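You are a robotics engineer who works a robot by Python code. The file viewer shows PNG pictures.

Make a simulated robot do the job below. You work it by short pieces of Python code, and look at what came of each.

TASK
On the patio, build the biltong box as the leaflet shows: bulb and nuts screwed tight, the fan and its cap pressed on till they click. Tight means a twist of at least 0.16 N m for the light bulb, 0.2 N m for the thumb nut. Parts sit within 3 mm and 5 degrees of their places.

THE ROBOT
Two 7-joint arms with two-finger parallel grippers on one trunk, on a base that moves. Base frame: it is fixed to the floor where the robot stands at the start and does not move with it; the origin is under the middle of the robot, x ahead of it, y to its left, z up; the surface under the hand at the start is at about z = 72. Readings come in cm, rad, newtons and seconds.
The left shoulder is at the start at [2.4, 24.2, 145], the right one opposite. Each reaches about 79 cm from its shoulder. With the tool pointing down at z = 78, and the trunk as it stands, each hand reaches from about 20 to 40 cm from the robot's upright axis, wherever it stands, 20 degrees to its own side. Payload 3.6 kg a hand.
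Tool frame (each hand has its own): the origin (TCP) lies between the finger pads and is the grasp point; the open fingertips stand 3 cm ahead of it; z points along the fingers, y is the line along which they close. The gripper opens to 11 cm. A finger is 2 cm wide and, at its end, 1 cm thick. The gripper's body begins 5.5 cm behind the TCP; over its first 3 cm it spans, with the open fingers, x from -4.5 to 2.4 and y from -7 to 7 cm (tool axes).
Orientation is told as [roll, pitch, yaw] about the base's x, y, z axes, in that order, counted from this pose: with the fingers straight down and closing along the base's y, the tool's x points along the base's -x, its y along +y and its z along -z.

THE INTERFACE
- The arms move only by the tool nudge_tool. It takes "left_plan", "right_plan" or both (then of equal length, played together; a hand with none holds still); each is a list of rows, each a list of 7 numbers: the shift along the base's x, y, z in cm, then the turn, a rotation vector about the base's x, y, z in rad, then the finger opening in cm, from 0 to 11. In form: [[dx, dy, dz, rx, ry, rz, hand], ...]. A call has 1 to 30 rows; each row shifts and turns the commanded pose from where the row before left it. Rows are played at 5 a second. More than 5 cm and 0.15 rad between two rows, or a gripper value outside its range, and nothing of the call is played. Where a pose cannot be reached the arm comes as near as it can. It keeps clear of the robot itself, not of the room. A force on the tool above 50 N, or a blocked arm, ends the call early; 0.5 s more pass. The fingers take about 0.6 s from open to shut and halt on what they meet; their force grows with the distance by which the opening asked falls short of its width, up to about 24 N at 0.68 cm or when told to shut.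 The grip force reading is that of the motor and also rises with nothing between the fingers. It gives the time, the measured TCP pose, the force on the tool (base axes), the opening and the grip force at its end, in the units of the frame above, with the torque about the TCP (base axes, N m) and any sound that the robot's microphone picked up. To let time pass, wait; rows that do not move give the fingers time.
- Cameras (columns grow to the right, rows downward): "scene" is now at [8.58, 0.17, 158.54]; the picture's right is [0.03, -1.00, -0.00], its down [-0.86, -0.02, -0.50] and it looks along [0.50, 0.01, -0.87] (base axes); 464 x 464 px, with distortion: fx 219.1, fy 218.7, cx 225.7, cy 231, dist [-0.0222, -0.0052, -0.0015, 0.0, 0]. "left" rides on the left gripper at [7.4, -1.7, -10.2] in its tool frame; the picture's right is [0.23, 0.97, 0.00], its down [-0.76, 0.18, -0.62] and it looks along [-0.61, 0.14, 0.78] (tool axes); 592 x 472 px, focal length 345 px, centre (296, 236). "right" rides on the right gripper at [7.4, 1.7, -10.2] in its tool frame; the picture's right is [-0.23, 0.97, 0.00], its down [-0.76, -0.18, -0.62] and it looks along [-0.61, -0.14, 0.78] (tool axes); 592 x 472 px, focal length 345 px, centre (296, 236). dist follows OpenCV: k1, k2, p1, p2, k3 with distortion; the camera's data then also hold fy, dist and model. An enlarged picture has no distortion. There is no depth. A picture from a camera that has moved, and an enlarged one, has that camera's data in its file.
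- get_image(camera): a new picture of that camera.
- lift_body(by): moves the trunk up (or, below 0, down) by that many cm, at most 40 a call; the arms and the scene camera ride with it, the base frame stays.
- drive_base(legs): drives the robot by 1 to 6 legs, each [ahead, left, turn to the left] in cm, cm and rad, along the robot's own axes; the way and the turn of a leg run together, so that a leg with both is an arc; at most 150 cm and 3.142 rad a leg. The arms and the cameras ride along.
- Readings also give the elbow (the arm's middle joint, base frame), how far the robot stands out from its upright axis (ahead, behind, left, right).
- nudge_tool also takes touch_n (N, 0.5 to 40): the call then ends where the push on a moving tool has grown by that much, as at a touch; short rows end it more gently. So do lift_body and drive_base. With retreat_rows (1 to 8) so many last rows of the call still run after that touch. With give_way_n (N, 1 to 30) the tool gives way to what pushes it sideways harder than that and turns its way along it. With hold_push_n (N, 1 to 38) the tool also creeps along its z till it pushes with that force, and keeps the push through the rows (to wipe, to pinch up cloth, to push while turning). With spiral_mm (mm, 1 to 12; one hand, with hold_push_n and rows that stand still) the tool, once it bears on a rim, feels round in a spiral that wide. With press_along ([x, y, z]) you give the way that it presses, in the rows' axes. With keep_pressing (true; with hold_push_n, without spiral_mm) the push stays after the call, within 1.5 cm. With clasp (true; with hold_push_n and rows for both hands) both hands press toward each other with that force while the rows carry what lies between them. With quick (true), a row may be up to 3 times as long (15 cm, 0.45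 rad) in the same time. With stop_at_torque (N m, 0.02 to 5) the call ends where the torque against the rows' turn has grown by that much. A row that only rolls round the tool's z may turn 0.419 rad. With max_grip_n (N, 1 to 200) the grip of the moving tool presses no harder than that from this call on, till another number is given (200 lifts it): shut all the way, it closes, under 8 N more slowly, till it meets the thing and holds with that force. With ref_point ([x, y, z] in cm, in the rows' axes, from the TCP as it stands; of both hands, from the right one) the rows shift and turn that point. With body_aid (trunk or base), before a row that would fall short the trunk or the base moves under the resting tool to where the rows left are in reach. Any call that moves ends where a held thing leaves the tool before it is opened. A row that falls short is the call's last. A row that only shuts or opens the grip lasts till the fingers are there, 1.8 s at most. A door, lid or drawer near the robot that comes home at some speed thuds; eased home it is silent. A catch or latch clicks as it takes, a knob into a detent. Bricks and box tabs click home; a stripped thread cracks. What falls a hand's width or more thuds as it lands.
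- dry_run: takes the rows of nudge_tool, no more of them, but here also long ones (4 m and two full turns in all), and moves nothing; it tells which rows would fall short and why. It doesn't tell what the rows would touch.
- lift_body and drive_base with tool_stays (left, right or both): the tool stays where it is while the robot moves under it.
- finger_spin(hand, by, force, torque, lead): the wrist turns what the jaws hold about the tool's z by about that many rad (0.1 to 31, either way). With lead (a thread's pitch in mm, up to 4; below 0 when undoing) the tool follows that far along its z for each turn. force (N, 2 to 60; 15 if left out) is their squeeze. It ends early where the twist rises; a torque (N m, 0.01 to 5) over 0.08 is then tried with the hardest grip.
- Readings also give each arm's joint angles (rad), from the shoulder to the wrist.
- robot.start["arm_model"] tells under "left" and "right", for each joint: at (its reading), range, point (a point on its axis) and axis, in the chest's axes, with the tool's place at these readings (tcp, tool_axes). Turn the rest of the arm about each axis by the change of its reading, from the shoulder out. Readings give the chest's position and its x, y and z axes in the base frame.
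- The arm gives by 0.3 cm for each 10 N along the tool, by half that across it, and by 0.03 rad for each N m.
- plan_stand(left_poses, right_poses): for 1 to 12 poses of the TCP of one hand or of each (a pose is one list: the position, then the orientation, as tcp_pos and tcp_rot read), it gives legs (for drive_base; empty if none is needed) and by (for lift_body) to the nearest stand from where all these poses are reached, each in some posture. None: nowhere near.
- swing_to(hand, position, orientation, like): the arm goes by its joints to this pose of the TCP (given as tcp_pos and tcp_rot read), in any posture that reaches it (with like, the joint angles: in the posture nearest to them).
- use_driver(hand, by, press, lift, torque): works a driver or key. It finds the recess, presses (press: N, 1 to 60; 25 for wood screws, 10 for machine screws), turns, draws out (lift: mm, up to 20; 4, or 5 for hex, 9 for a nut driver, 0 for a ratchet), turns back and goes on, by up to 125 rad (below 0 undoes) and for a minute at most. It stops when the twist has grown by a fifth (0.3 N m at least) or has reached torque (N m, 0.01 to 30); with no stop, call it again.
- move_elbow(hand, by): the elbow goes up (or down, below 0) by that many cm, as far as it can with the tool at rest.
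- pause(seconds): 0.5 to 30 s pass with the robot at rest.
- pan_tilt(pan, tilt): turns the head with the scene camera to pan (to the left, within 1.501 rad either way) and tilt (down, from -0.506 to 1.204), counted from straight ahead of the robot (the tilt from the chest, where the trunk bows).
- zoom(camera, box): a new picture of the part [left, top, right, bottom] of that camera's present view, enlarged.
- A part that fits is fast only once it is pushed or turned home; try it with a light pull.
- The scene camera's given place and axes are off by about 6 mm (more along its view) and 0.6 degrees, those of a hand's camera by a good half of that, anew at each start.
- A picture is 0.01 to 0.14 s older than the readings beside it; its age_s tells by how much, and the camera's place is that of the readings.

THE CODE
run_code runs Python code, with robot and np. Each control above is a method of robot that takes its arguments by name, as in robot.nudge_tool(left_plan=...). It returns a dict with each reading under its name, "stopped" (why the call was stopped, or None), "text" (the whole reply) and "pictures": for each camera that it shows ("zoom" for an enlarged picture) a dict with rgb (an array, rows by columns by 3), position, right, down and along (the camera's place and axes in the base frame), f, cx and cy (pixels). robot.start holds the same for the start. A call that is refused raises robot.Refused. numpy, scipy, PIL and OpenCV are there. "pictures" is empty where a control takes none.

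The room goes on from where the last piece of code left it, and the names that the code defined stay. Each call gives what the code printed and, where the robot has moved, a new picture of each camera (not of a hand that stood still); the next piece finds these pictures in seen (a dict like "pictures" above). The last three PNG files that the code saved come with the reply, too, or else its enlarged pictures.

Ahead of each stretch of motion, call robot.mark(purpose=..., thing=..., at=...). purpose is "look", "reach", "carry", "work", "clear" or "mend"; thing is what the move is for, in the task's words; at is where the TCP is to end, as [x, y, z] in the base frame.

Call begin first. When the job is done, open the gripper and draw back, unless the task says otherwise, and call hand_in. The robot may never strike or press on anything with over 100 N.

Request:
begin()

```text
The code runs in /workdir/runs/start0.
clock: 0.0
left_tcp_pos: [39.02, 13.28, 102.53]
left_tcp_rot: [-0.001, 0.0, 0.001]
left_wrist_force: [0.4, 0.0, -0.9]
left_ft_torque: [0.02, 0.0, 0.0]
left_finger_gap: 11.0
left_grasp_force: 0.0
left_joint angles: [0.211, -0.141, -0.211, 1.656, 0.815, -2.403, 1.119]
left_elbow: [11.45, 19.18, 115.55]
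right_tcp_pos: [28.85, -48.26, 110.66]
right_tcp_rot: [0.001, 0.001, 0.002]
right_wrist_force: [-0.4, -0.4, 0.7]
right_ft_torque: [0.05, -0.02, -0.01]
right_finger_gap: 11.02
right_grasp_force: 0.0
right_joint angles: [-0.546, 1.398, 0.164, 1.941, 1.71, -1.494, 0.787]
right_elbow: [2.39, -55.21, 139.14]
trunk travel left (down, up): [-56.3, 20.0]
robot x, y, heading: [-0.29, 0.11, -0.004]
stands out: [44.7, 27.5, 30.2, 61.6]
chest position: [0.34, 0.02, 145.26]
chest axes: [[0.9999, 0.0, -0.0125], [0.0, 1.0, 0.0002], [0.0125, -0.0002, 0.9999]]
head pan, tilt: [0.03, 1.045]
at 0 s; pictures: scene, right, left
```

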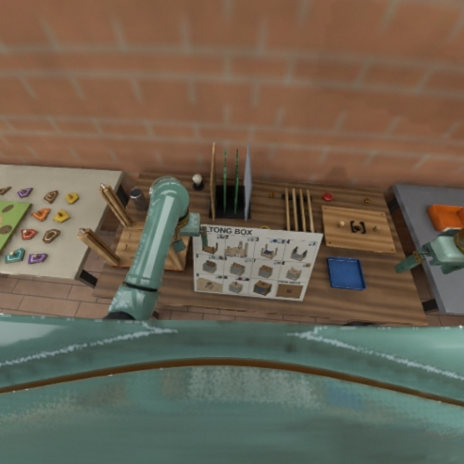

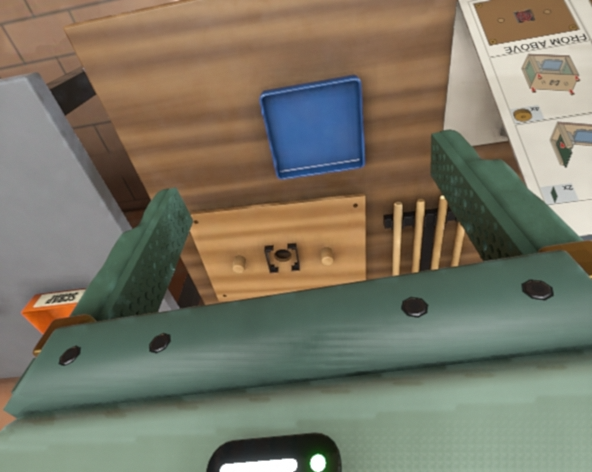

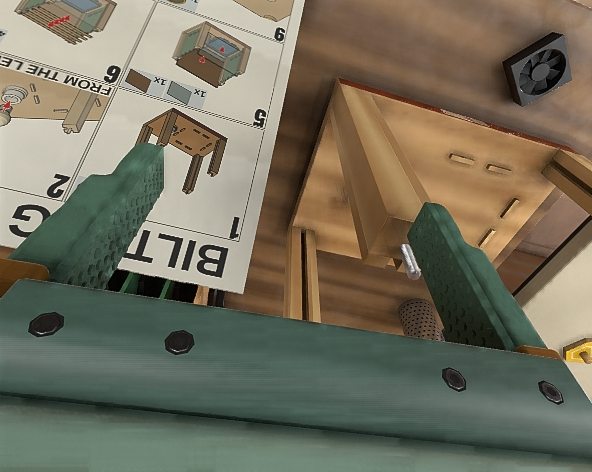

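```python
from PIL import Image
import json
def save(p,name,scale=1):
    a=p['rgb'] if isinstance(p,dict) else p
    im=Image.fromarray(np.asarray(a).astype(np.uint8))
    if scale!=1: im=im.resize((int(im.width*scale),int(im.height*scale)),Image.LANCZOS)
    im.save(name)
print(robot.start.keys())
print(robot.start['arm_model'])
z=robot.zoom(camera='scene',box=[185,215,330,310])
print(z['text']); print({k:v for k,v in z['pictures']['zoom'].items() if k!='rgb'}, z['pictures']['zoom']['rgb'].shape)
z=robot.zoom(camera='scene',box=[70,130,270,290])
z=robot.zoom(camera='scene',box=[260,160,420,310])
```

```text
dict_keys(['stopped', 'text', 'clock', 'left_tcp_pos', 'left_tcp_rot', 'left_wrist_force', 'left_ft_torque', 'left_finger_gap', 'left_grasp_force', 'left_joint angles', 'left_elbow', 'right_tcp_pos', 'right_tcp_rot', 'right_wrist_force', 'right_ft_torque', 'right_finger_gap', 'right_grasp_force', 'right_joint angles', 'right_elbow', 'trunk travel left (down, up)', 'robot x, y, heading', 'stands out', 'chest position', 'chest axes', 'head pan, tilt', 'pictures', 'arm_model'])
{'left': {'at': [0.21101, -0.14137, -0.21084, 1.65702, 0.8142, -2.40367, 1.11806], 'range': [[-1.15192, 2.96706], [-0.40143, 2.56563], [-2.56563, 2.56563], [0.03491, 2.51327], [-2.86234, 2.86234], [-2.86234, 2.86234], [-3.00197, 3.00197]], 'point': [[1.96, 17.4, -0.08], [1.96, 24.2, -0.08], [3.91, 22.88, -9.14], [11.21, 19.2, -29.6], [20.61, 16.95, -29.44], [38.8, 13.14, -23.24], [38.86, 13.14, -28.74]], 'axis': [[0.0, -1.0, 0.0002], [0.9778, 0.0, 0.2097], [-0.2076, 0.141, 0.968], [-0.2334, -0.9681, 0.091], [-0.9286, 0.1942, -0.3163], [-0.7849, -0.3786, 0.4905], [-0.0125, 0.0003, 0.9999]], 'slides': [False, False, False, False, False, False, False], 'tcp': [39.03, 13.14, -42.24], 'tool_axes': [[-0.9999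, 0.0, -0.0125], [0.0, 1.0, -0.0003], [0.0125, -0.0003, -0.9999]]}, 'right': {'at': [-0.54646, 1.39731, 0.16371, 1.94046, 1.7099, -1.49365, 0.78749], 'range': [[-1.15192, 2.96706], [-0.40143, 2.56563], [-2.56563, 2.56563], [0.03491, 2.51327], [-2.86234, 2.86234], [-2.86234, 2.86234], [-3.00197, 3.00197]], 'point': [[1.96, -17.34, -0.07], [1.96, -24.14, -0.07], [1.12, -33.36, -1.45], [1.87, -54.96, -5.76], [10.86, -54.63, -9.29], [28.41, -48.17, -15.1], [28.48, -48.17, -20.6]], 'axis': [[0.0, -1.0, 0.0002], [-0.8545, 0.0001, 0.5194], [-0.0897, -0.985, -0.1474], [0.3656, -0.1702, 0.9151], [0.8963, 0.3296, -0.2968], [0.6197, -0.6111, -0.4924], [0.0125, -0.0001, -0.9999]], 'slides': [False, False, False, False, False, False, False], 'tcp': [28.65, -48.17, -34.1], 'tool_axes': [[-0.9999, 0.0002, -0.0125], [0.0002, 1.0, -0.0001], [0.0125, -0.0001, -0.9999]]}}
3.17 times; it has an f, cx and cy of its own
{'position': array([  8.58,   0.17, 158.54]), 'right': array([ 2.890e-02, -9.996e-01, -2.000e-04]), 'down': array([-0.8649, -0.0249, -0.5013]), 'along': array([ 0.5011,  0.0147, -0.8653]), 'f': 695.0, 'cx': 129.6, 'cy': 130.5, 'age_s': 0.089} (464, 464, 3)
at 0 s; pictures: 002_zoom.png, 003_zoom.png, 004_zoom.png
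```

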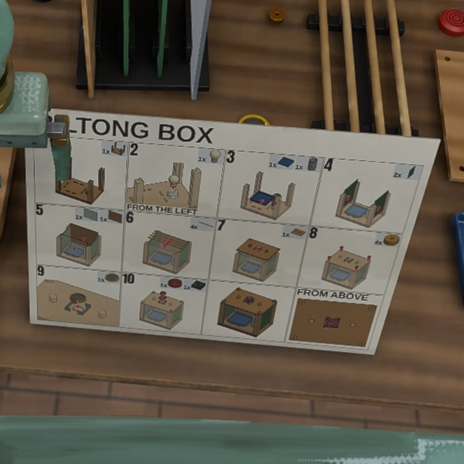

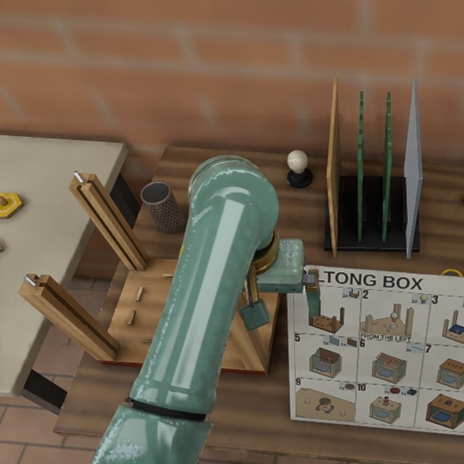

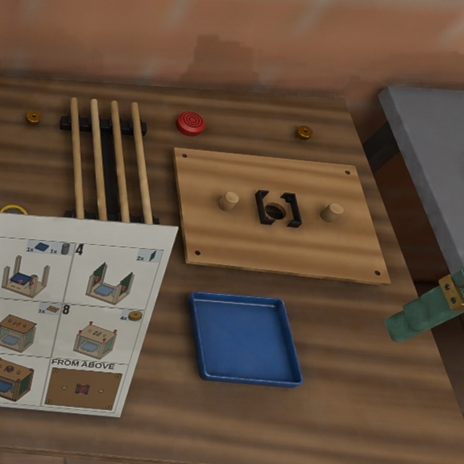

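```python
def zs(cam,box,name=None,scale=2):
    z=robot.zoom(camera=cam,box=[float(b) for b in box])['pictures']['zoom']
    if name: save(z,name,scale)
    return z
zs('scene',[190,225,260,290],'a.png')
zs('scene',[250,228,325,293],'b.png')
zs('scene',[190,255,255,305],'c.png')
```

```text
at 0 s; pictures: a.png, b.png, c.png
```

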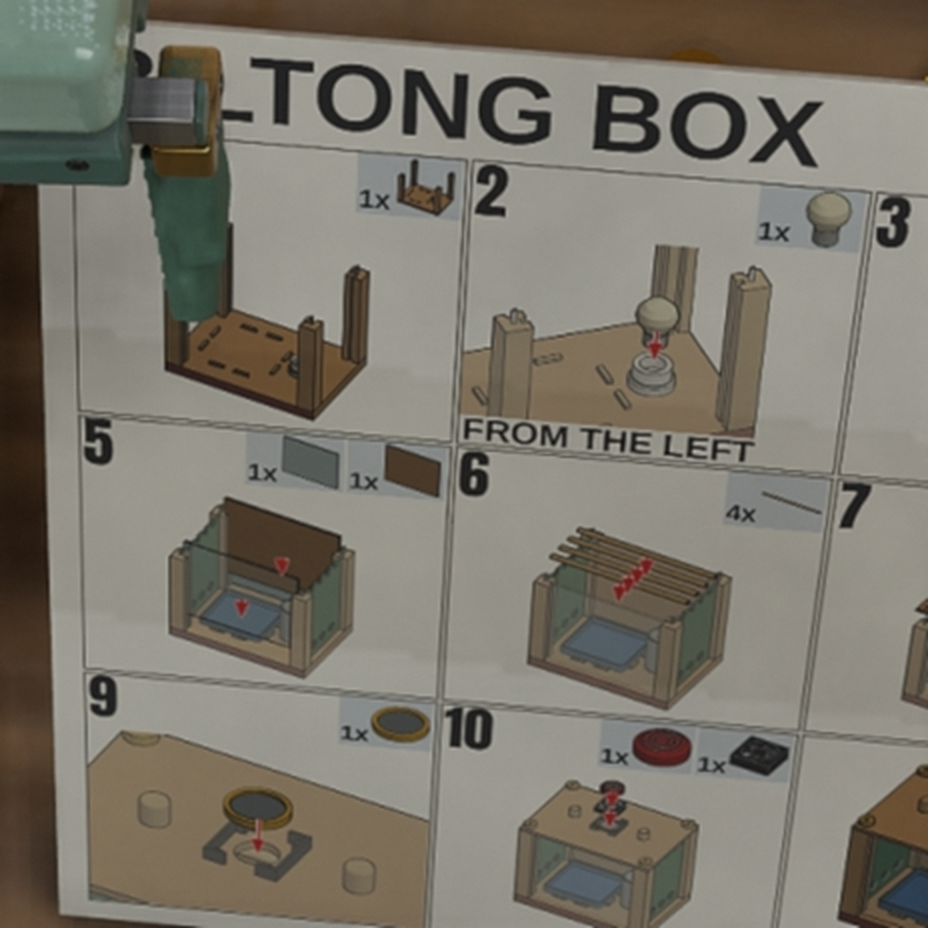

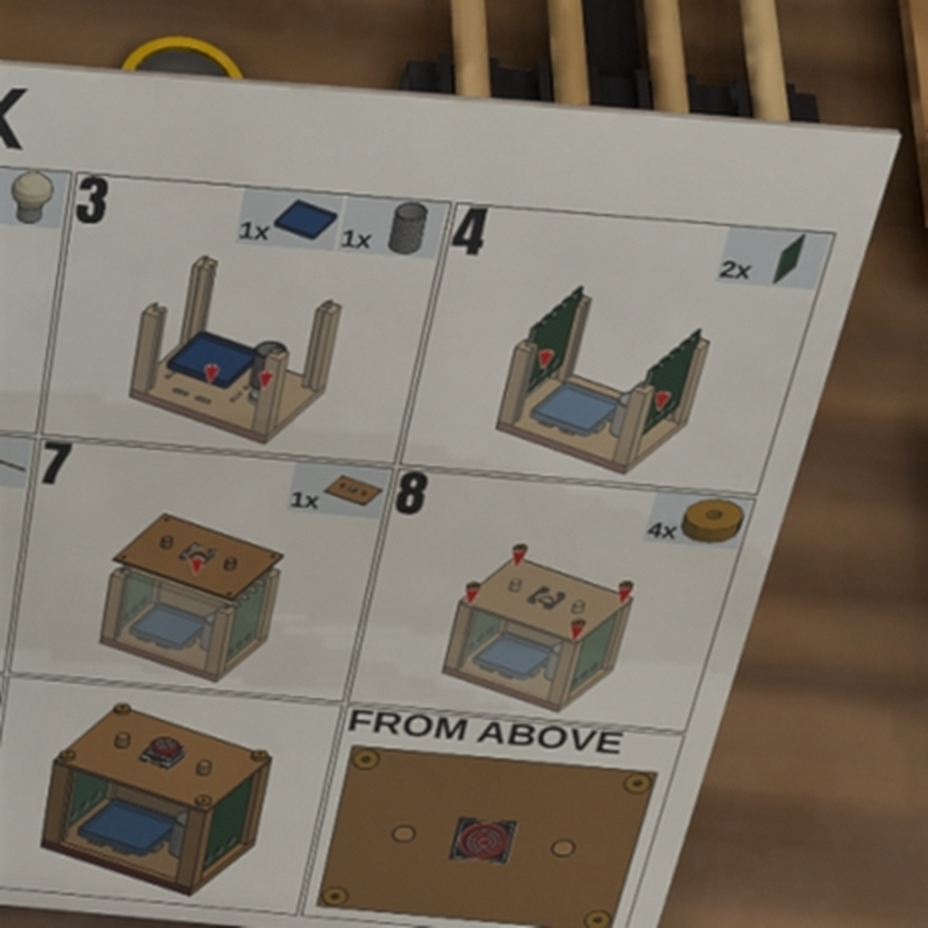

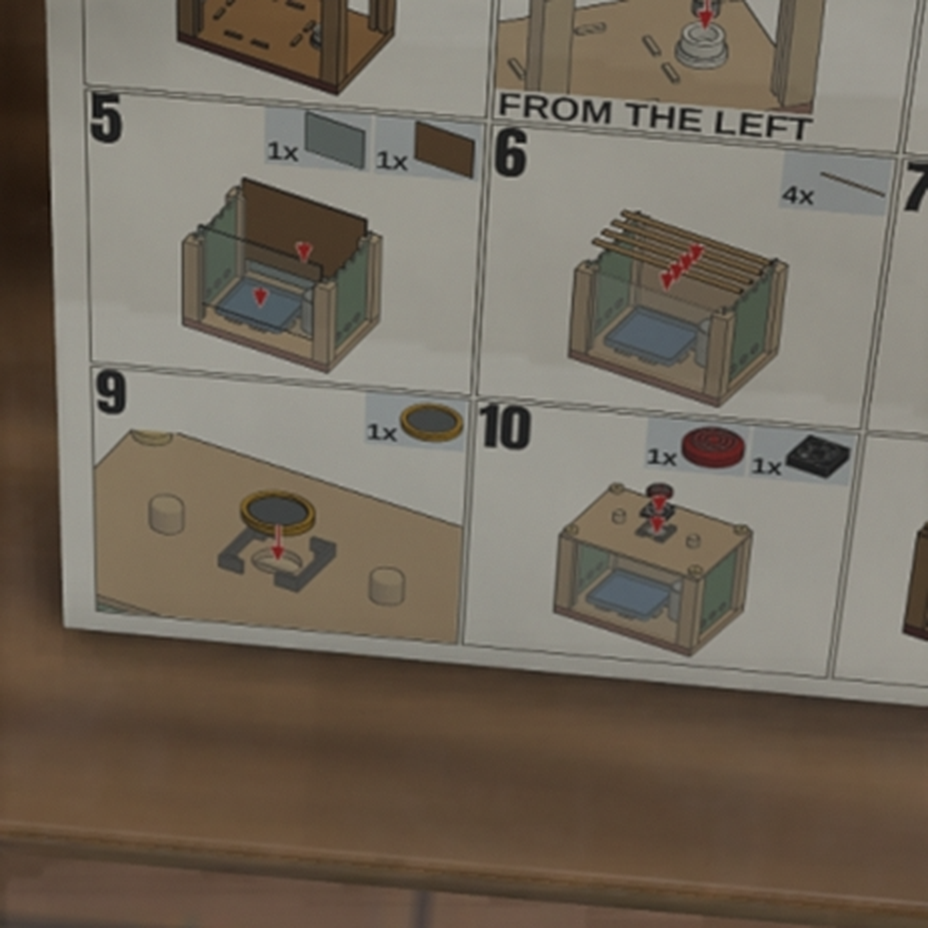

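```python
def zr(cam,box,name,scale=1.6,rot=180):
    z=robot.zoom(camera=cam,box=[float(b) for b in box])['pictures']['zoom']
    im=Image.fromarray(z['rgb'].astype(np.uint8)).rotate(rot,expand=True)
    im=im.resize((int(im.width*scale),int(im.height*scale)),Image.LANCZOS); im.save(name)
    return z
zr('left',[110,0,300,200],'a.png')
zr('left',[0,0,150,180],'b.png')
zr('left',[280,10,592,350],'c.png')
```

```text
at 0 s; pictures: a.png, b.png, c.png
```

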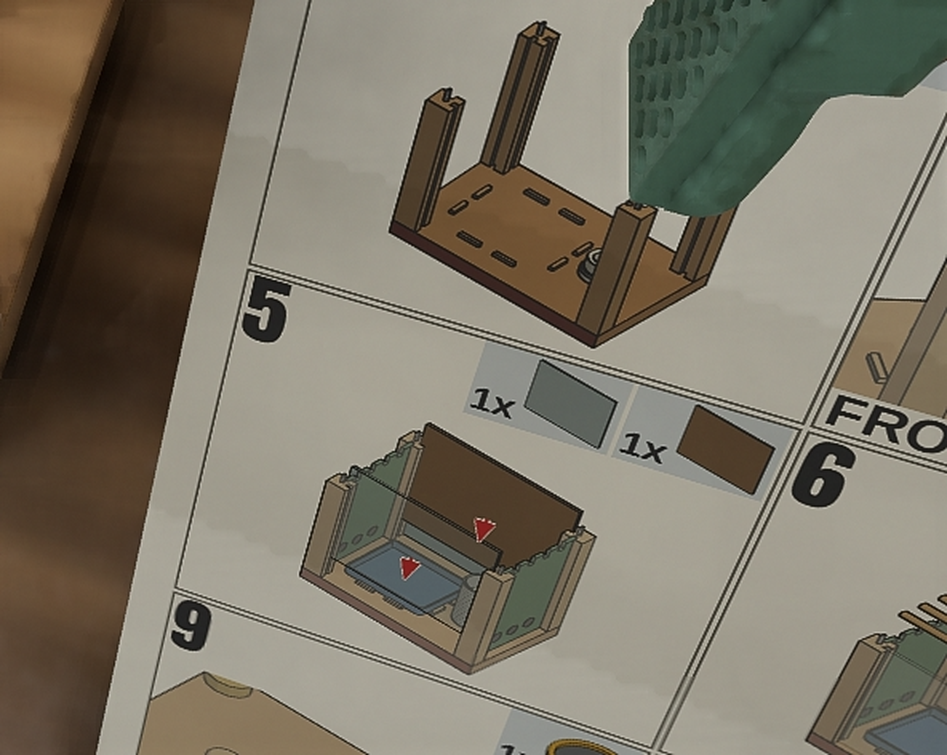

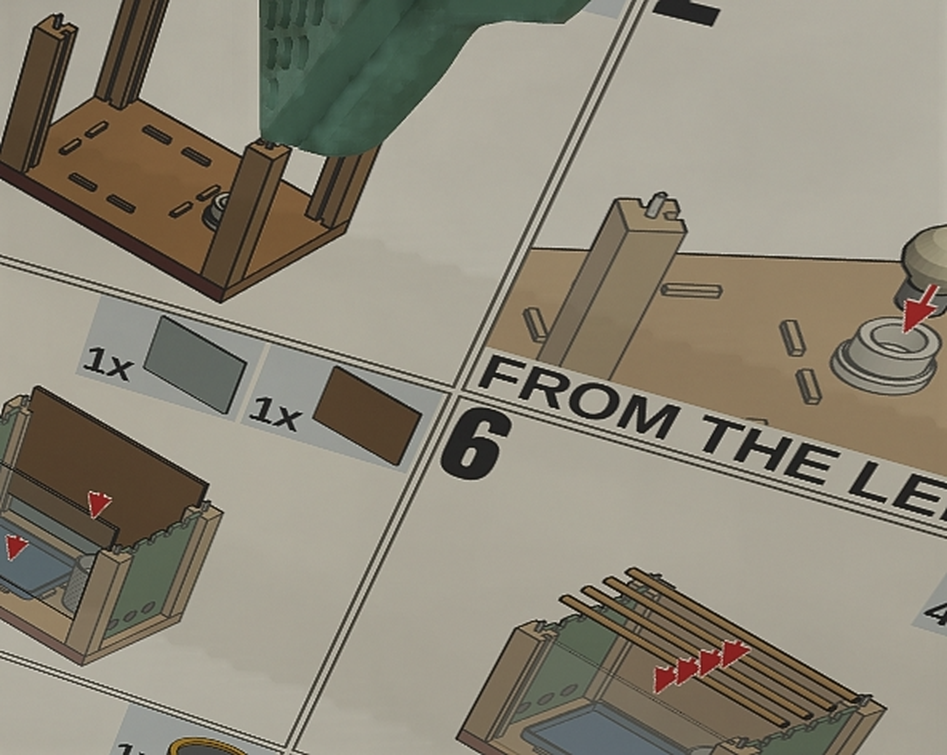

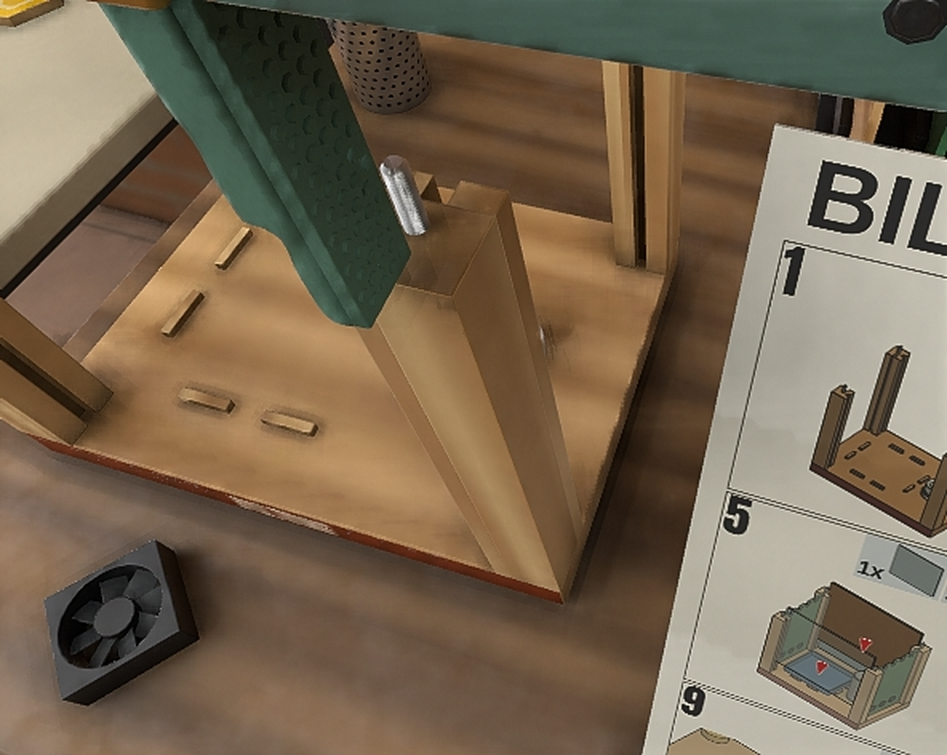

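```python
zr('right',[450,0,592,210],'a.png')
zr('right',[180,170,380,310],'b.png')
zr('right',[370,170,490,290],'c.png')
```

```text
at 0 s; pictures: a.png, b.png, c.png
```

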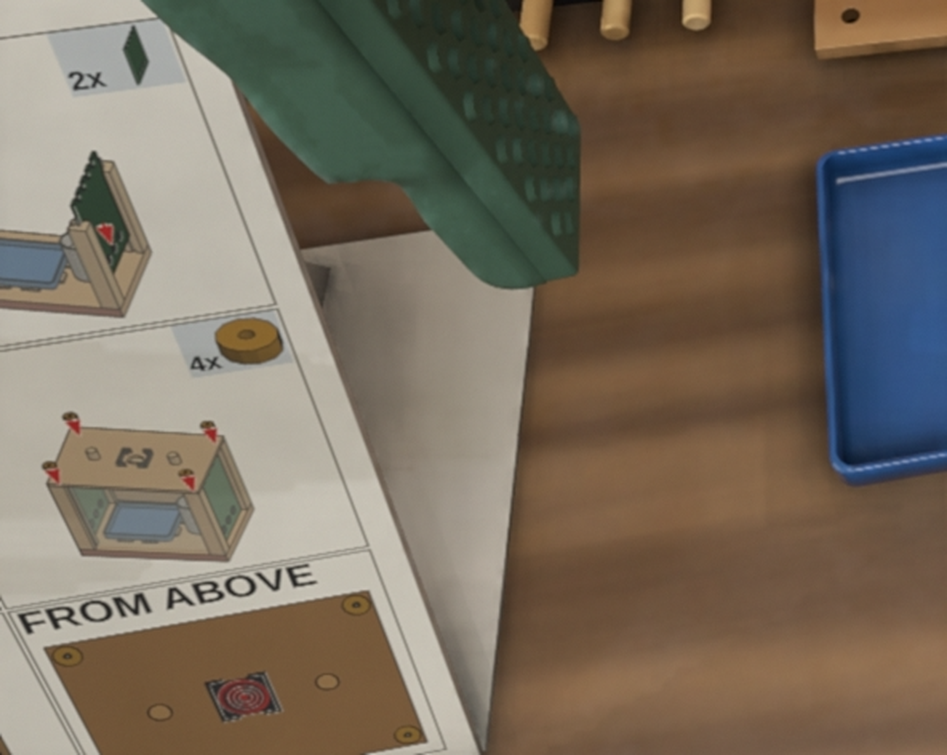

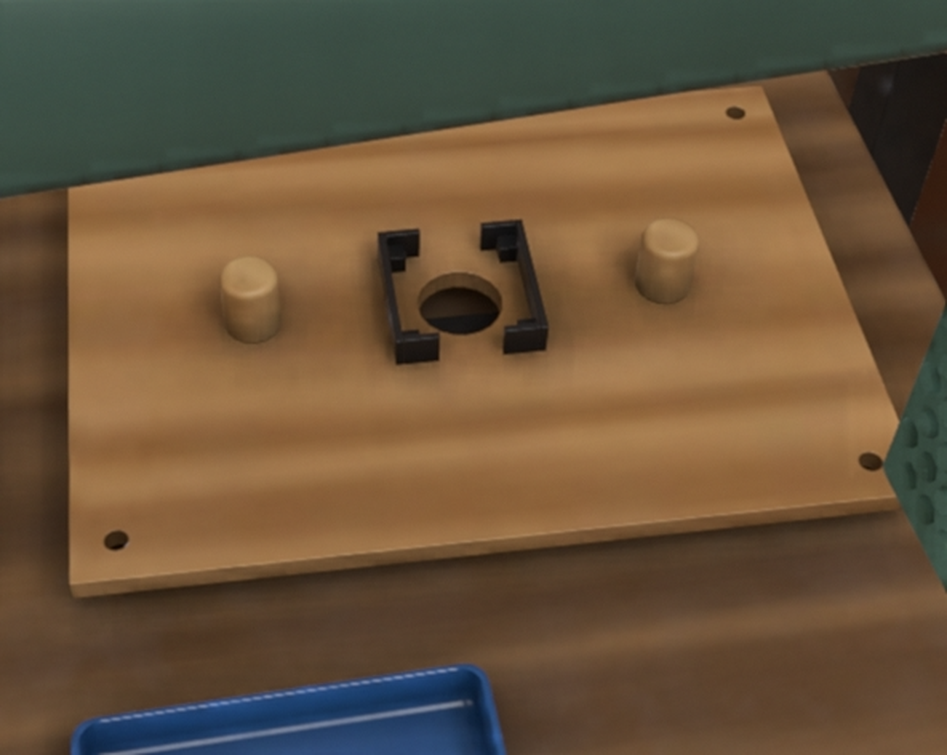

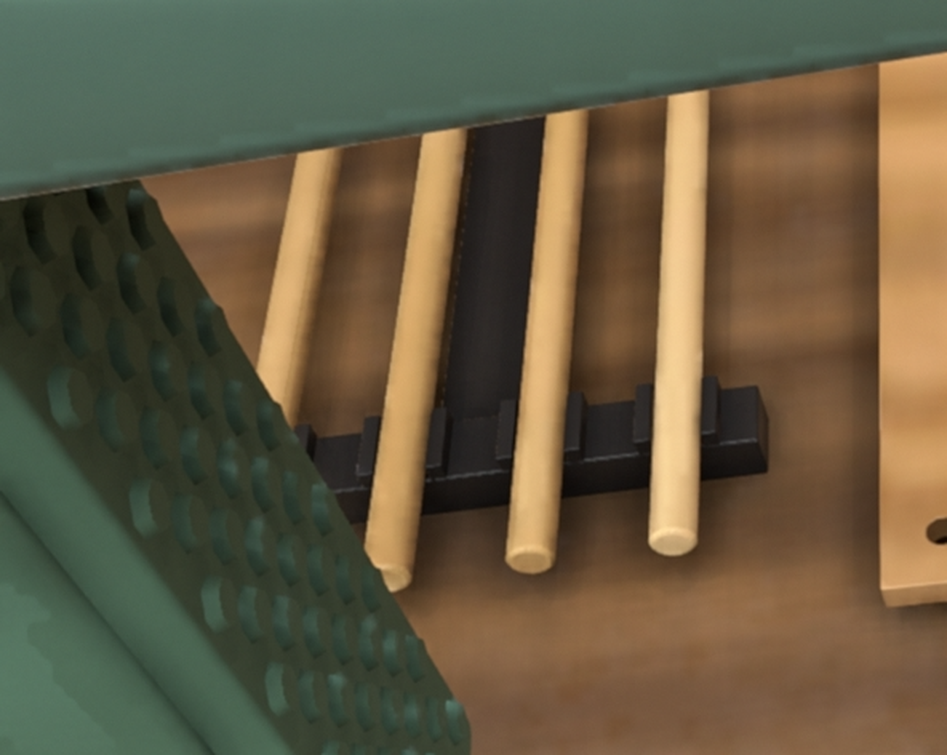

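```python
import cv2
from scipy.spatial.transform import Rotation as Rot
from scipy.optimize import least_squares
np.set_printoptions(precision=3,suppress=True,linewidth=160)
def ray(p,u,v):
    if 'dist' in p and p['dist'] is not None:
        K=np.array([[p['f'],0,p['cx']],[0,p.get('fy',p['f']),p['cy']],[0,0,1]])
        x,y=cv2.undistortPoints(np.array([[[u,v]]],float),K,np.array(p['dist'],float))[0,0]
    else:
        x=(u-p['cx'])/p['f']; y=(v-p['cy'])/p['f']
    d=np.array(p['along'])+x*np.array(p['right'])+y*np.array(p['down'])
    return np.array(p['position'],float), d/np.linalg.norm(d)
def onz(p,u,v,z):
    o,d=ray(p,u,v); return o+d*(z-o[2])/d[2]
def proj(p,X):
    X=np.atleast_2d(np.array(X,float))-p['position']
    zc=X@p['along']; x=X@p['right']/zc; y=X@p['down']/zc
    if 'dist' in p and p['dist'] is not None:
        k1,k2,p1,p2,k3=p['dist']; r2=x*x+y*y; rad=1+k1*r2+k2*r2**2+k3*r2**3
        x,y=x*rad+2*p1*x*y+p2*(r2+2*x*x), y*rad+p1*(r2+2*y*y)+2*p2*x*y
    return np.stack([p['cx']+p['f']*x,p['cy']+p.get('fy',p['f'])*y],1)
def tri(obs):
    A=np.zeros((3,3));b=np.zeros(3)
    rs=[ray(*o) for o in obs]
    for o,d in rs:
        M=np.eye(3)-np.outer(d,d);A+=M;b+=M@o
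    X=np.linalg.solve(A,b)
    return X,[round(float(np.linalg.norm(np.cross(X-o,d))),3) for o,d in rs]
S0=robot.start['pictures']
print({k:v for k,v in S0['scene'].items() if k!='rgb'})
print({k:v for k,v in S0['left'].items() if k!='rgb'})
Z={}
Z['s_bulb']=zs('scene',[120,150,220,230],'a.png')
Z['s_rack']=zs('scene',[190,135,290,235],'b.png')
Z['s_posts']=zs('scene',[70,170,190,290],'c.png')
for nm,(u,v,z) in dict(bulb=(198,186,73),guard=(140,205,72),nut1=(273,195,72.5),cap=(327,197,72.5),nut2=(367,201,72.5),tray=(345,273,72.5),lid=(358,227,74),rodsF=(298,190,74),rodsN=(300,233,74),rackN=(230,220,72),baseFL=(112,266,73),baseFR=(186,271,73),tableFL=(95,300,72),tableFR=(428,326,72),tableBL=(140,173,72),tableBR=(382,193,72),leafBL=(194,292,72),leafBR=(302,302,72)).items():
    print(nm,onz(S0['scene'],u,v,z))
```

```text
{'position': array([  8.58,   0.17, 158.54]), 'right': array([ 0.029, -1.   , -0.   ]), 'down': array([-0.865, -0.025, -0.501]), 'along': array([ 0.501,  0.015, -0.865]), 'f': 219.1, 'cx': 225.7, 'cy': 231.0, 'fy': 218.7, 'dist': array([-0.022, -0.005, -0.002,  0.   ,  0.   ]), 'model': 'radial', 'age_s': 0.089}
{'position': array([ 31.49,  11.3 , 112.71]), 'right': array([-0.226,  0.974, -0.   ]), 'down': array([0.761, 0.177, 0.624]), 'along': array([ 0.608,  0.141, -0.782]), 'f': 345.2, 'cx': 296.0, 'cy': 236.0, 'age_s': 0.089}
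bulb [84.395 16.59  73.   ]
guard [72.257 44.221 72.   ]
nut1 [ 80.002 -21.511  72.5  ]
cap [ 79.553 -48.573  72.5  ]
nut2 [ 77.653 -68.264  72.5  ]
tray [ 39.766 -48.016  72.5  ]
lid [ 61.309 -58.451  74.   ]
rodsF [ 82.359 -33.964  74.   ]
rodsN [ 57.44 -31.45  74.  ]
rackN [64.738 -0.207 72.   ]
baseFL [39.868 48.386 73.   ]
baseFR [38.719 17.295 73.   ]
tableFL [26.02  51.684 72.   ]
tableFR [ 19.59  -75.196  72.   ]
tableBL [93.702 49.133 72.   ]
tableBR [ 83.545 -78.144  72.   ]
leafBL [30.506 13.32  72.   ]
leafBR [ 27.778 -28.733  72.   ]
at 0 s; pictures: a.png, b.png, c.png
```

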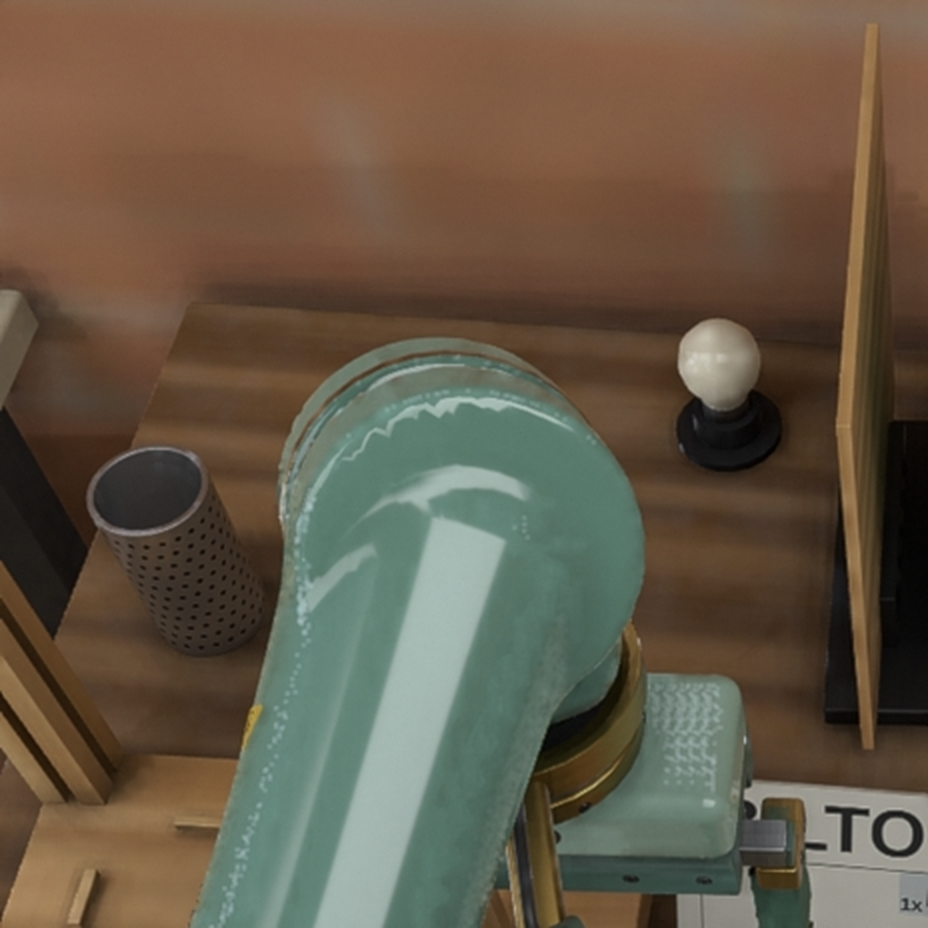

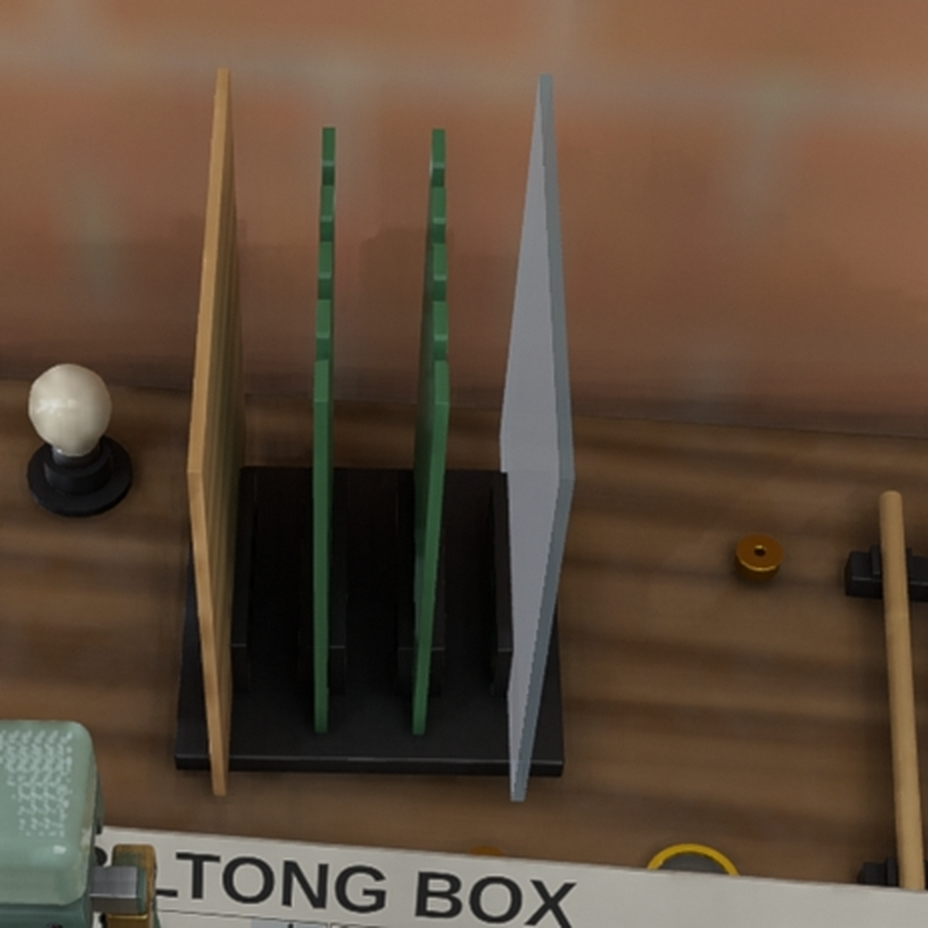

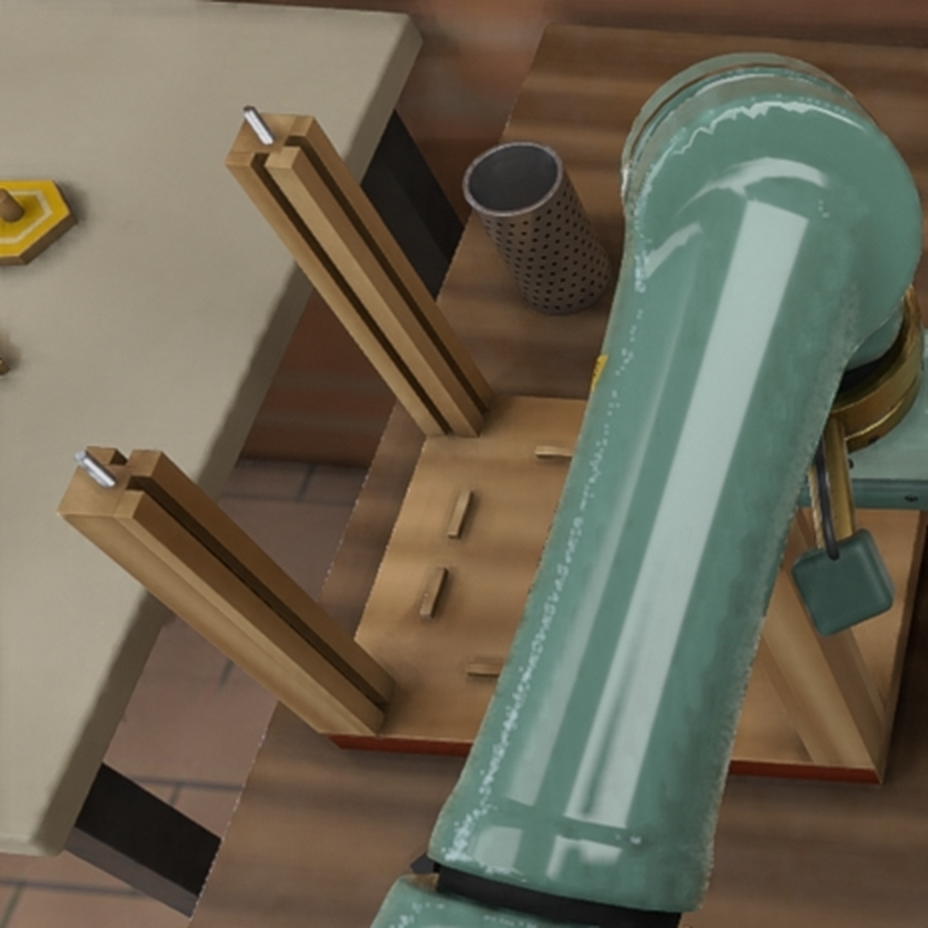

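```python
for nm,l,r in [('bulb',[[84,16.6,78,0,0,0]],None),('socket',[[50,22,79,0,0,0]],None),('both',[[84,16.6,78,0,0,0],[50,22,79,0,0,0],[50,22,102,0,0,0]],None),
   ('tray',None,[[40,-48,74,0,0,0]]),('panel',[[75,0,92,0,0,0],[75,0,116,0,0,0]],None),('nut',None,[[77.6,-68,75,0,0,0]])]:
    kw={}
    if l: kw['left_poses']=l
    if r: kw['right_poses']=r
    try:
        print(nm,robot.plan_stand(**kw)['text'])
    except Exception as e: print(nm,e)
print(robot.dry_run(left_plan=[[45,3,0,0,0,0,8],[0,0,-24,0,0,0,8]])['text'])
print(robot.dry_run(left_plan=[[11,9,0,0,0,0,8],[0,0,-23,0,0,0,8]])['text'])
print([m for m in dir(robot) if not m.startswith('_')])
```

```text
bulb legs: [[15.0, 7.5, 0.0], [0.0, 0.0, -0.524]]
by: -40.0
socket legs: []
by: -30.0
both legs: [[7.5, -7.5, 0.0], [0.0, 0.0, -0.524]]
by: -40.0
tray legs: []
by: -30.0
panel legs: [[7.5, 0.0, 0.0], [0.0, 0.0, -1.047]]
by: -20.0
nut legs: [[7.5, -45.0, 0.0], [0.0, 0.0, 0.524]]
by: -40.0
left hand would fall short: row 1, 2 (row 1: the arm is stretched; short by 27.1 cm and 0.0 rad; no clear posture reaches the last pose from here; it does with the base 30.0 cm ahead and 0.0 to the left and the trunk moved by -30.0; with body_aid the robot looks for a place from which the rows are in reach)
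left hand would fall short: row 2 (row 2: the arm is stretched; short by 9.7 cm and 0.0 rad; the last pose is in reach with the trunk moved by -15.0 cm; with body_aid the robot looks for a place from which the rows are in reach)
['Refused', 'start']
at 0 s; pictures: scene
```

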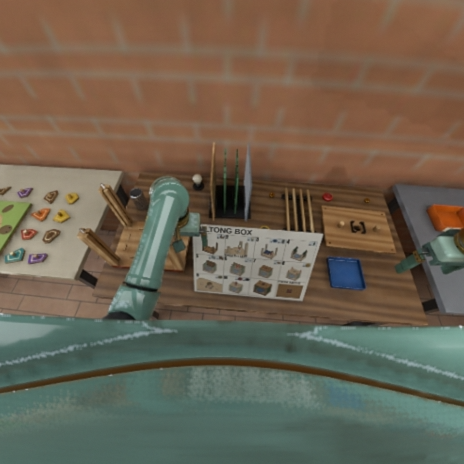

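```python
for x in [70,75,80,84,88,92,96,100,110]:
    r=robot.plan_stand(left_poses=[[x,16.6,78,0,0,0]]); print('L',x,r['text'].replace('\n',' '))
for x in [60,65,70,75,80,85,90]:
    r=robot.plan_stand(left_poses=[[x,22,85,0,0,0]],right_poses=[[x,-22,85,0,0,0]]); print('both',x,r['text'].replace('\n',' '))
```

```text
L 70 legs: [[0.0, 0.0, -0.262]] by: -50.0
L 75 legs: [[0.0, 0.0, -0.524]] by: -50.0
L 80 legs: [[15.0, 7.5, 0.0], [0.0, 0.0, -0.524]] by: -40.0
L 84 legs: [[15.0, 7.5, 0.0], [0.0, 0.0, -0.524]] by: -40.0
L 88 legs: [[15.0, 7.5, 0.0], [0.0, 0.0, -1.047]] by: -40.0
L 92 legs: [[15.0, 15.0, 0.0], [0.0, 0.0, -1.047]] by: -40.0
L 96 legs: [[15.0, 15.0, 0.0], [0.0, 0.0, -1.047]] by: -40.0
L 100 legs: None by: None
L 110 legs: None by: None
both 60 legs: [] by: -40.0
both 65 legs: [[7.5, 0.0, 0.0]] by: -40.0
both 70 legs: [[7.5, 0.0, 0.0]] by: -40.0
both 75 legs: [[15.0, 7.5, 0.0], [0.0, 0.0, 0.262]] by: -40.0
both 80 legs: None by: None
both 85 legs: None by: None
both 90 legs: None by: None
at 0 s; pictures: scene
```

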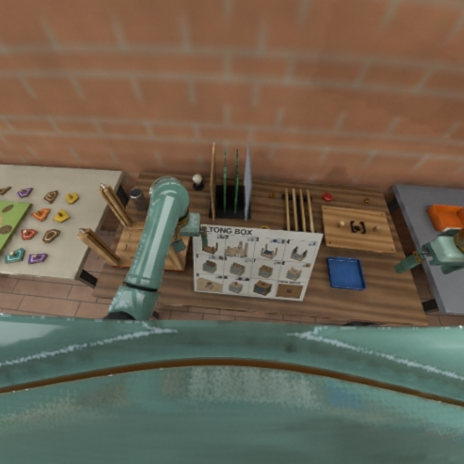

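```python
AM=robot.start['arm_model']
R0=np.diag([-1.,1,-1])
def rpy2R(r): return Rot.from_euler('xyz',r).as_matrix()@R0
def R2rpy(R): return Rot.from_matrix(R@R0.T).as_euler('xyz')
def rod(a,t):
    K=np.array([[0,-a[2],a[1]],[a[2],0,-a[0]],[-a[1],a[0],0]]); return np.eye(3)+np.sin(t)*K+(1-np.cos(t))*K@K
MM={}
for h in AM:
    m=AM[h]; ax=np.array(m['axis']); ax/=np.linalg.norm(ax,axis=1)[:,None]
    MM[h]=dict(at=np.array(m['at']),ax=ax,pt=np.array(m['point']),tcp=np.array(m['tcp']),R=np.array(m['tool_axes']).T,lo=np.array(m['range'])[:,0],hi=np.array(m['range'])[:,1])
def fk(h,q,full=False):
    m=MM[h]; R=np.eye(3); t=np.zeros(3); P=[];A=[]
    for i in range(7):
        P.append(R@m['pt'][i]+t); A.append(R@m['ax'][i])
        Ri=rod(m['ax'][i],q[i]-m['at'][i]); ti=m['pt'][i]-Ri@m['pt'][i]
        t=R@ti+t; R=R@Ri
    p=R@m['tcp']+t; Rt=R@m['R']
    return (p,Rt,np.array(P),np.array(A)) if full else (p,Rt)
for h in MM:
    p,R,P,A=fk(h,np.zeros(7),True); print(h,p,R,P,A,sep='\n')
Z['l_post']=zs('left',[350,190,450,300],'a.png',1.6)
Z['l_far']=zs('left',[200,200,350,330],'b.png',1.6)
Z['s_leaf']=zs('scene',[170,200,340,320],'c.png',2)
```

```text
left
[  1.97   24.181 -79.09 ]
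[[-1. -0.  0.]
 [-0.  1. -0.]
 [-0. -0. -1.]]
[[  1.96   17.4    -0.08 ]
 [  1.96   24.2    -0.08 ]
 [  1.969  24.199  -9.441]
 [  4.886  24.199 -31.28 ]
 [  1.97   24.199 -40.496]
 [  1.971  24.188 -60.088]
 [  1.966  24.18  -65.588]]
[[ 0.    -1.     0.   ]
 [ 1.    -0.     0.   ]
 [-0.     0.     1.   ]
 [ 0.    -1.     0.   ]
 [-0.     0.     1.   ]
 [ 0.    -0.866  0.5  ]
 [-0.     0.     1.   ]]
right
[  1.992 -24.149 -79.073]
[[-1. -0.  0.]
 [-0.  1. -0.]
 [-0. -0. -1.]]
[[  1.96  -17.34   -0.07 ]
 [  1.961 -24.14   -0.07 ]
 [  1.963 -24.141  -9.43 ]
 [  4.892 -24.15  -31.273]
 [  1.98  -24.151 -40.488]
 [  1.985 -24.147 -60.071]
 [  1.988 -24.149 -65.571]]
[[ 0.    -1.     0.   ]
 [-1.    -0.    -0.   ]
 [ 0.    -0.    -1.   ]
 [ 0.    -1.     0.   ]
 [ 0.    -0.    -1.   ]
 [ 0.    -0.866 -0.5  ]
 [ 0.    -0.    -1.   ]]
at 0 s; pictures: a.png, b.png, c.png
```

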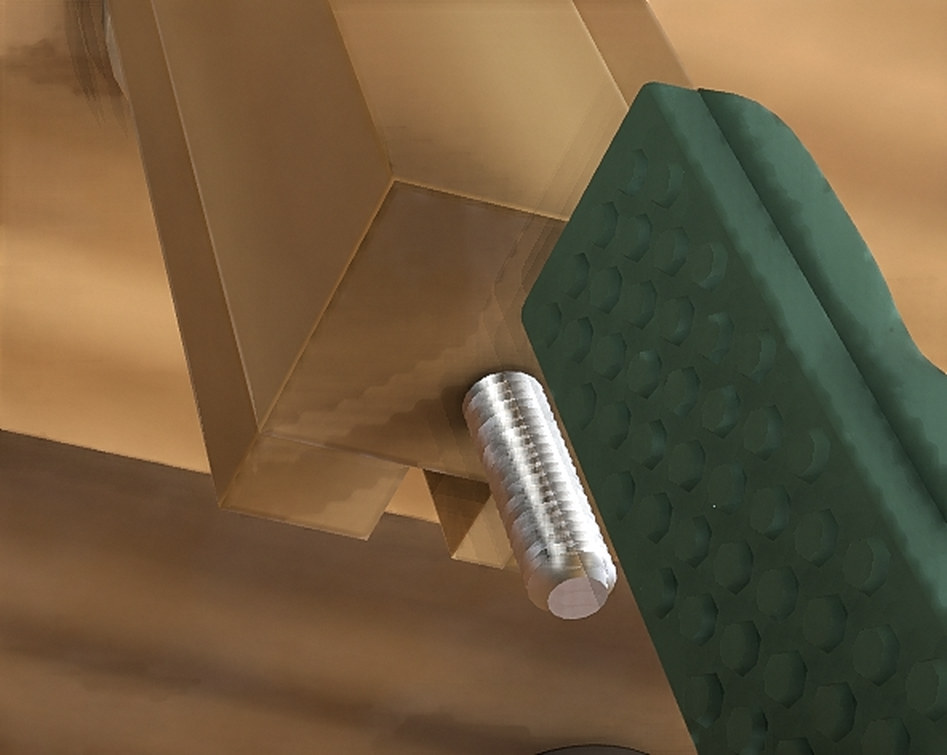

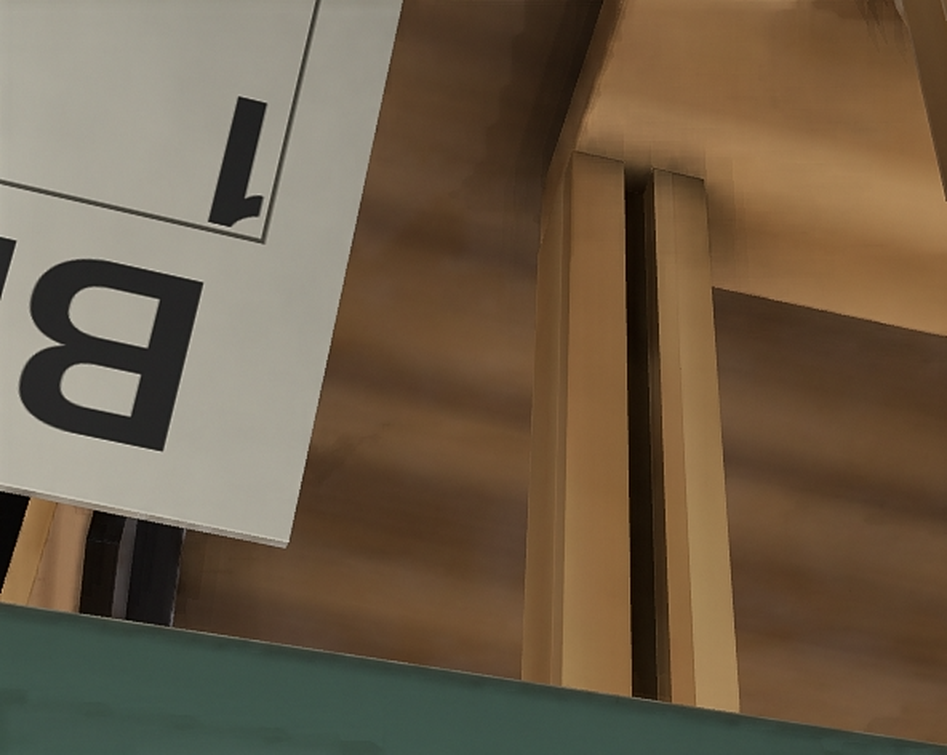

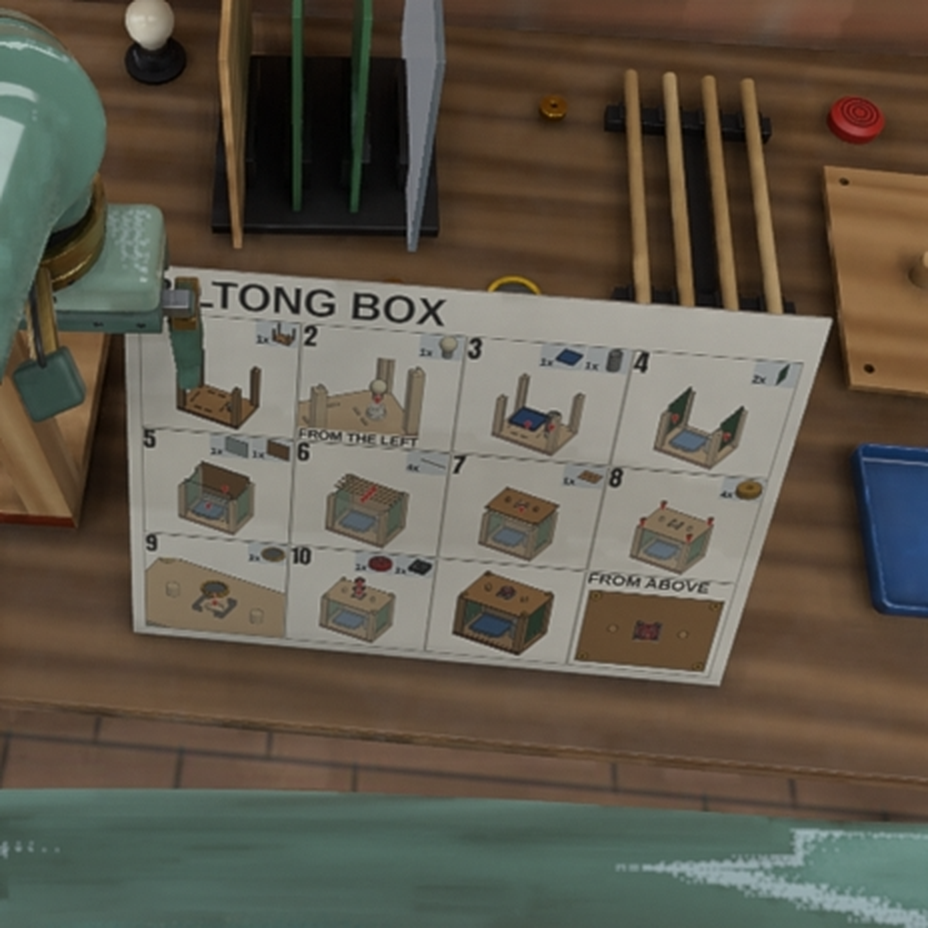

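```python
def vert(p,ub,vb,ut,vt,zb):
    # point on known z, and the top of a vertical edge above it
    B=onz(p,ub,vb,zb); o,d=ray(p,ut,vt)
    t=((B[:2]-o[:2])@d[:2])/(d[:2]@d[:2]); T=o+t*d
    return B,T
p=Z['s_posts']
print('FL post',vert(p,382/2,735/2,130/2,520/2,73.2))
print('BL post',vert(p,478/2,436/2,287/2,172/2,73.2))
print('FL stud',onz(p,110/2,482/2,93.2),'BL stud',onz(p,267/2,140/2,93.2))
print('base FR bottom',onz(p,882/2,782/2,72),'FL',onz(p,340/2,749/2,72))
print('guard',vert(p,568/2,282/2,513/2,178/2,72))
print('tri base FR',tri([(p,882/2,782/2),(S0['left'],340,77)]))
p=Z['s_rack']
print('rack',onz(p,176/2,770/2,72),onz(p,563/2,775/2,72))
print('wood',vert(p,220/2,795/2,197/2,470/2,73),onz(p,223/2,70/2,93))
print('g1',vert(p,321/2,732/2,321/2,362/2,73),onz(p,329/2,128/2,93))
print('g2',vert(p,419/2,733/2,442/2,363/2,73),onz(p,439/2,130/2,93))
print('clear',vert(p,517/2,800/2,566/2,478/2,73),onz(p,545/2,75/2,93))
print('bulb',vert(p,79/2,474/2,70/2,405/2,72.3))
p=Z['s_leaf']
print('leaf TL',tri([(p,168/2,266/2),(Z['l_far'],287/1.6,547/1.6)]))
for z in (85,88,91): print(z,onz(p,168/2,266/2,z),onz(p,830/2,319/2,z))
print(onz(p,134/2,632/2,72),onz(p,720/2,685/2,72))
print('table edge',onz(p,0,700/2,72),onz(p,927/2,772/2,72))
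print('fan',onz(S0['left'],540,68,73.5))
print('nut hidden',onz(p,395/2,283/2,73),'mesh',onz(p,514/2,297/2,72.5))
```

```text
FL post (array([40.057, 45.53 , 73.2  ]), array([40.061, 45.527, 97.794]))
BL post (array([59.086, 44.998, 73.2  ]), array([59.093, 44.991, 97.364]))
FL stud [44.351 50.549 93.2  ] BL stud [64.604 49.714 93.2  ]
base FR bottom [38.603 18.281 72.   ] FL [39.627 48.248 72.   ]
guard (array([71.491, 42.691, 72.   ]), array([71.55 , 42.603, 82.193]))
tri base FR (array([42.48 , 20.391, 60.959]), [0.204, 0.204])
rack [65.588  9.802 72.   ] [ 65.852 -10.028  72.   ]
wood (array([63.489,  7.376, 73.   ]), array([63.518,  7.151, 96.978])) [92.844  7.931 93.   ]
g1 (array([67.471,  2.417, 73.   ]), array([67.476,  2.297, 99.072])) [88.788  2.611 93.   ]
g2 (array([67.554, -2.606, 73.   ]), array([67.556, -2.553, 99.076])) [88.798 -2.666 93.   ]
clear (array([63.621, -7.557, 73.   ]), array([63.611, -7.622, 96.878])) [92.926 -7.843 93.   ]
bulb (array([85.057, 16.541, 72.3  ]), array([85.079, 16.438, 77.732]))
leaf TL (array([45.387, 10.422, 99.876]), [1.348, 1.348])
85 [54.061 11.368 85.   ] [ 50.981 -36.171  85.   ]
88 [52.206 10.911 88.   ] [ 49.251 -34.688  88.   ]
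91 [50.35  10.455 91.   ] [ 47.522 -33.206  91.   ]
[30.725 13.125 72.   ] [ 28.18 -28.96  72.  ]
table edge [25.671 22.124 72.   ] [ 22.74  -42.321  72.   ]
fan [34.284 38.161 73.5  ]
nut hidden [60.348 -6.095 73.   ] mesh [ 59.561 -16.142  72.5  ]
at 0 s; pictures: none, as the robot has not moved
```

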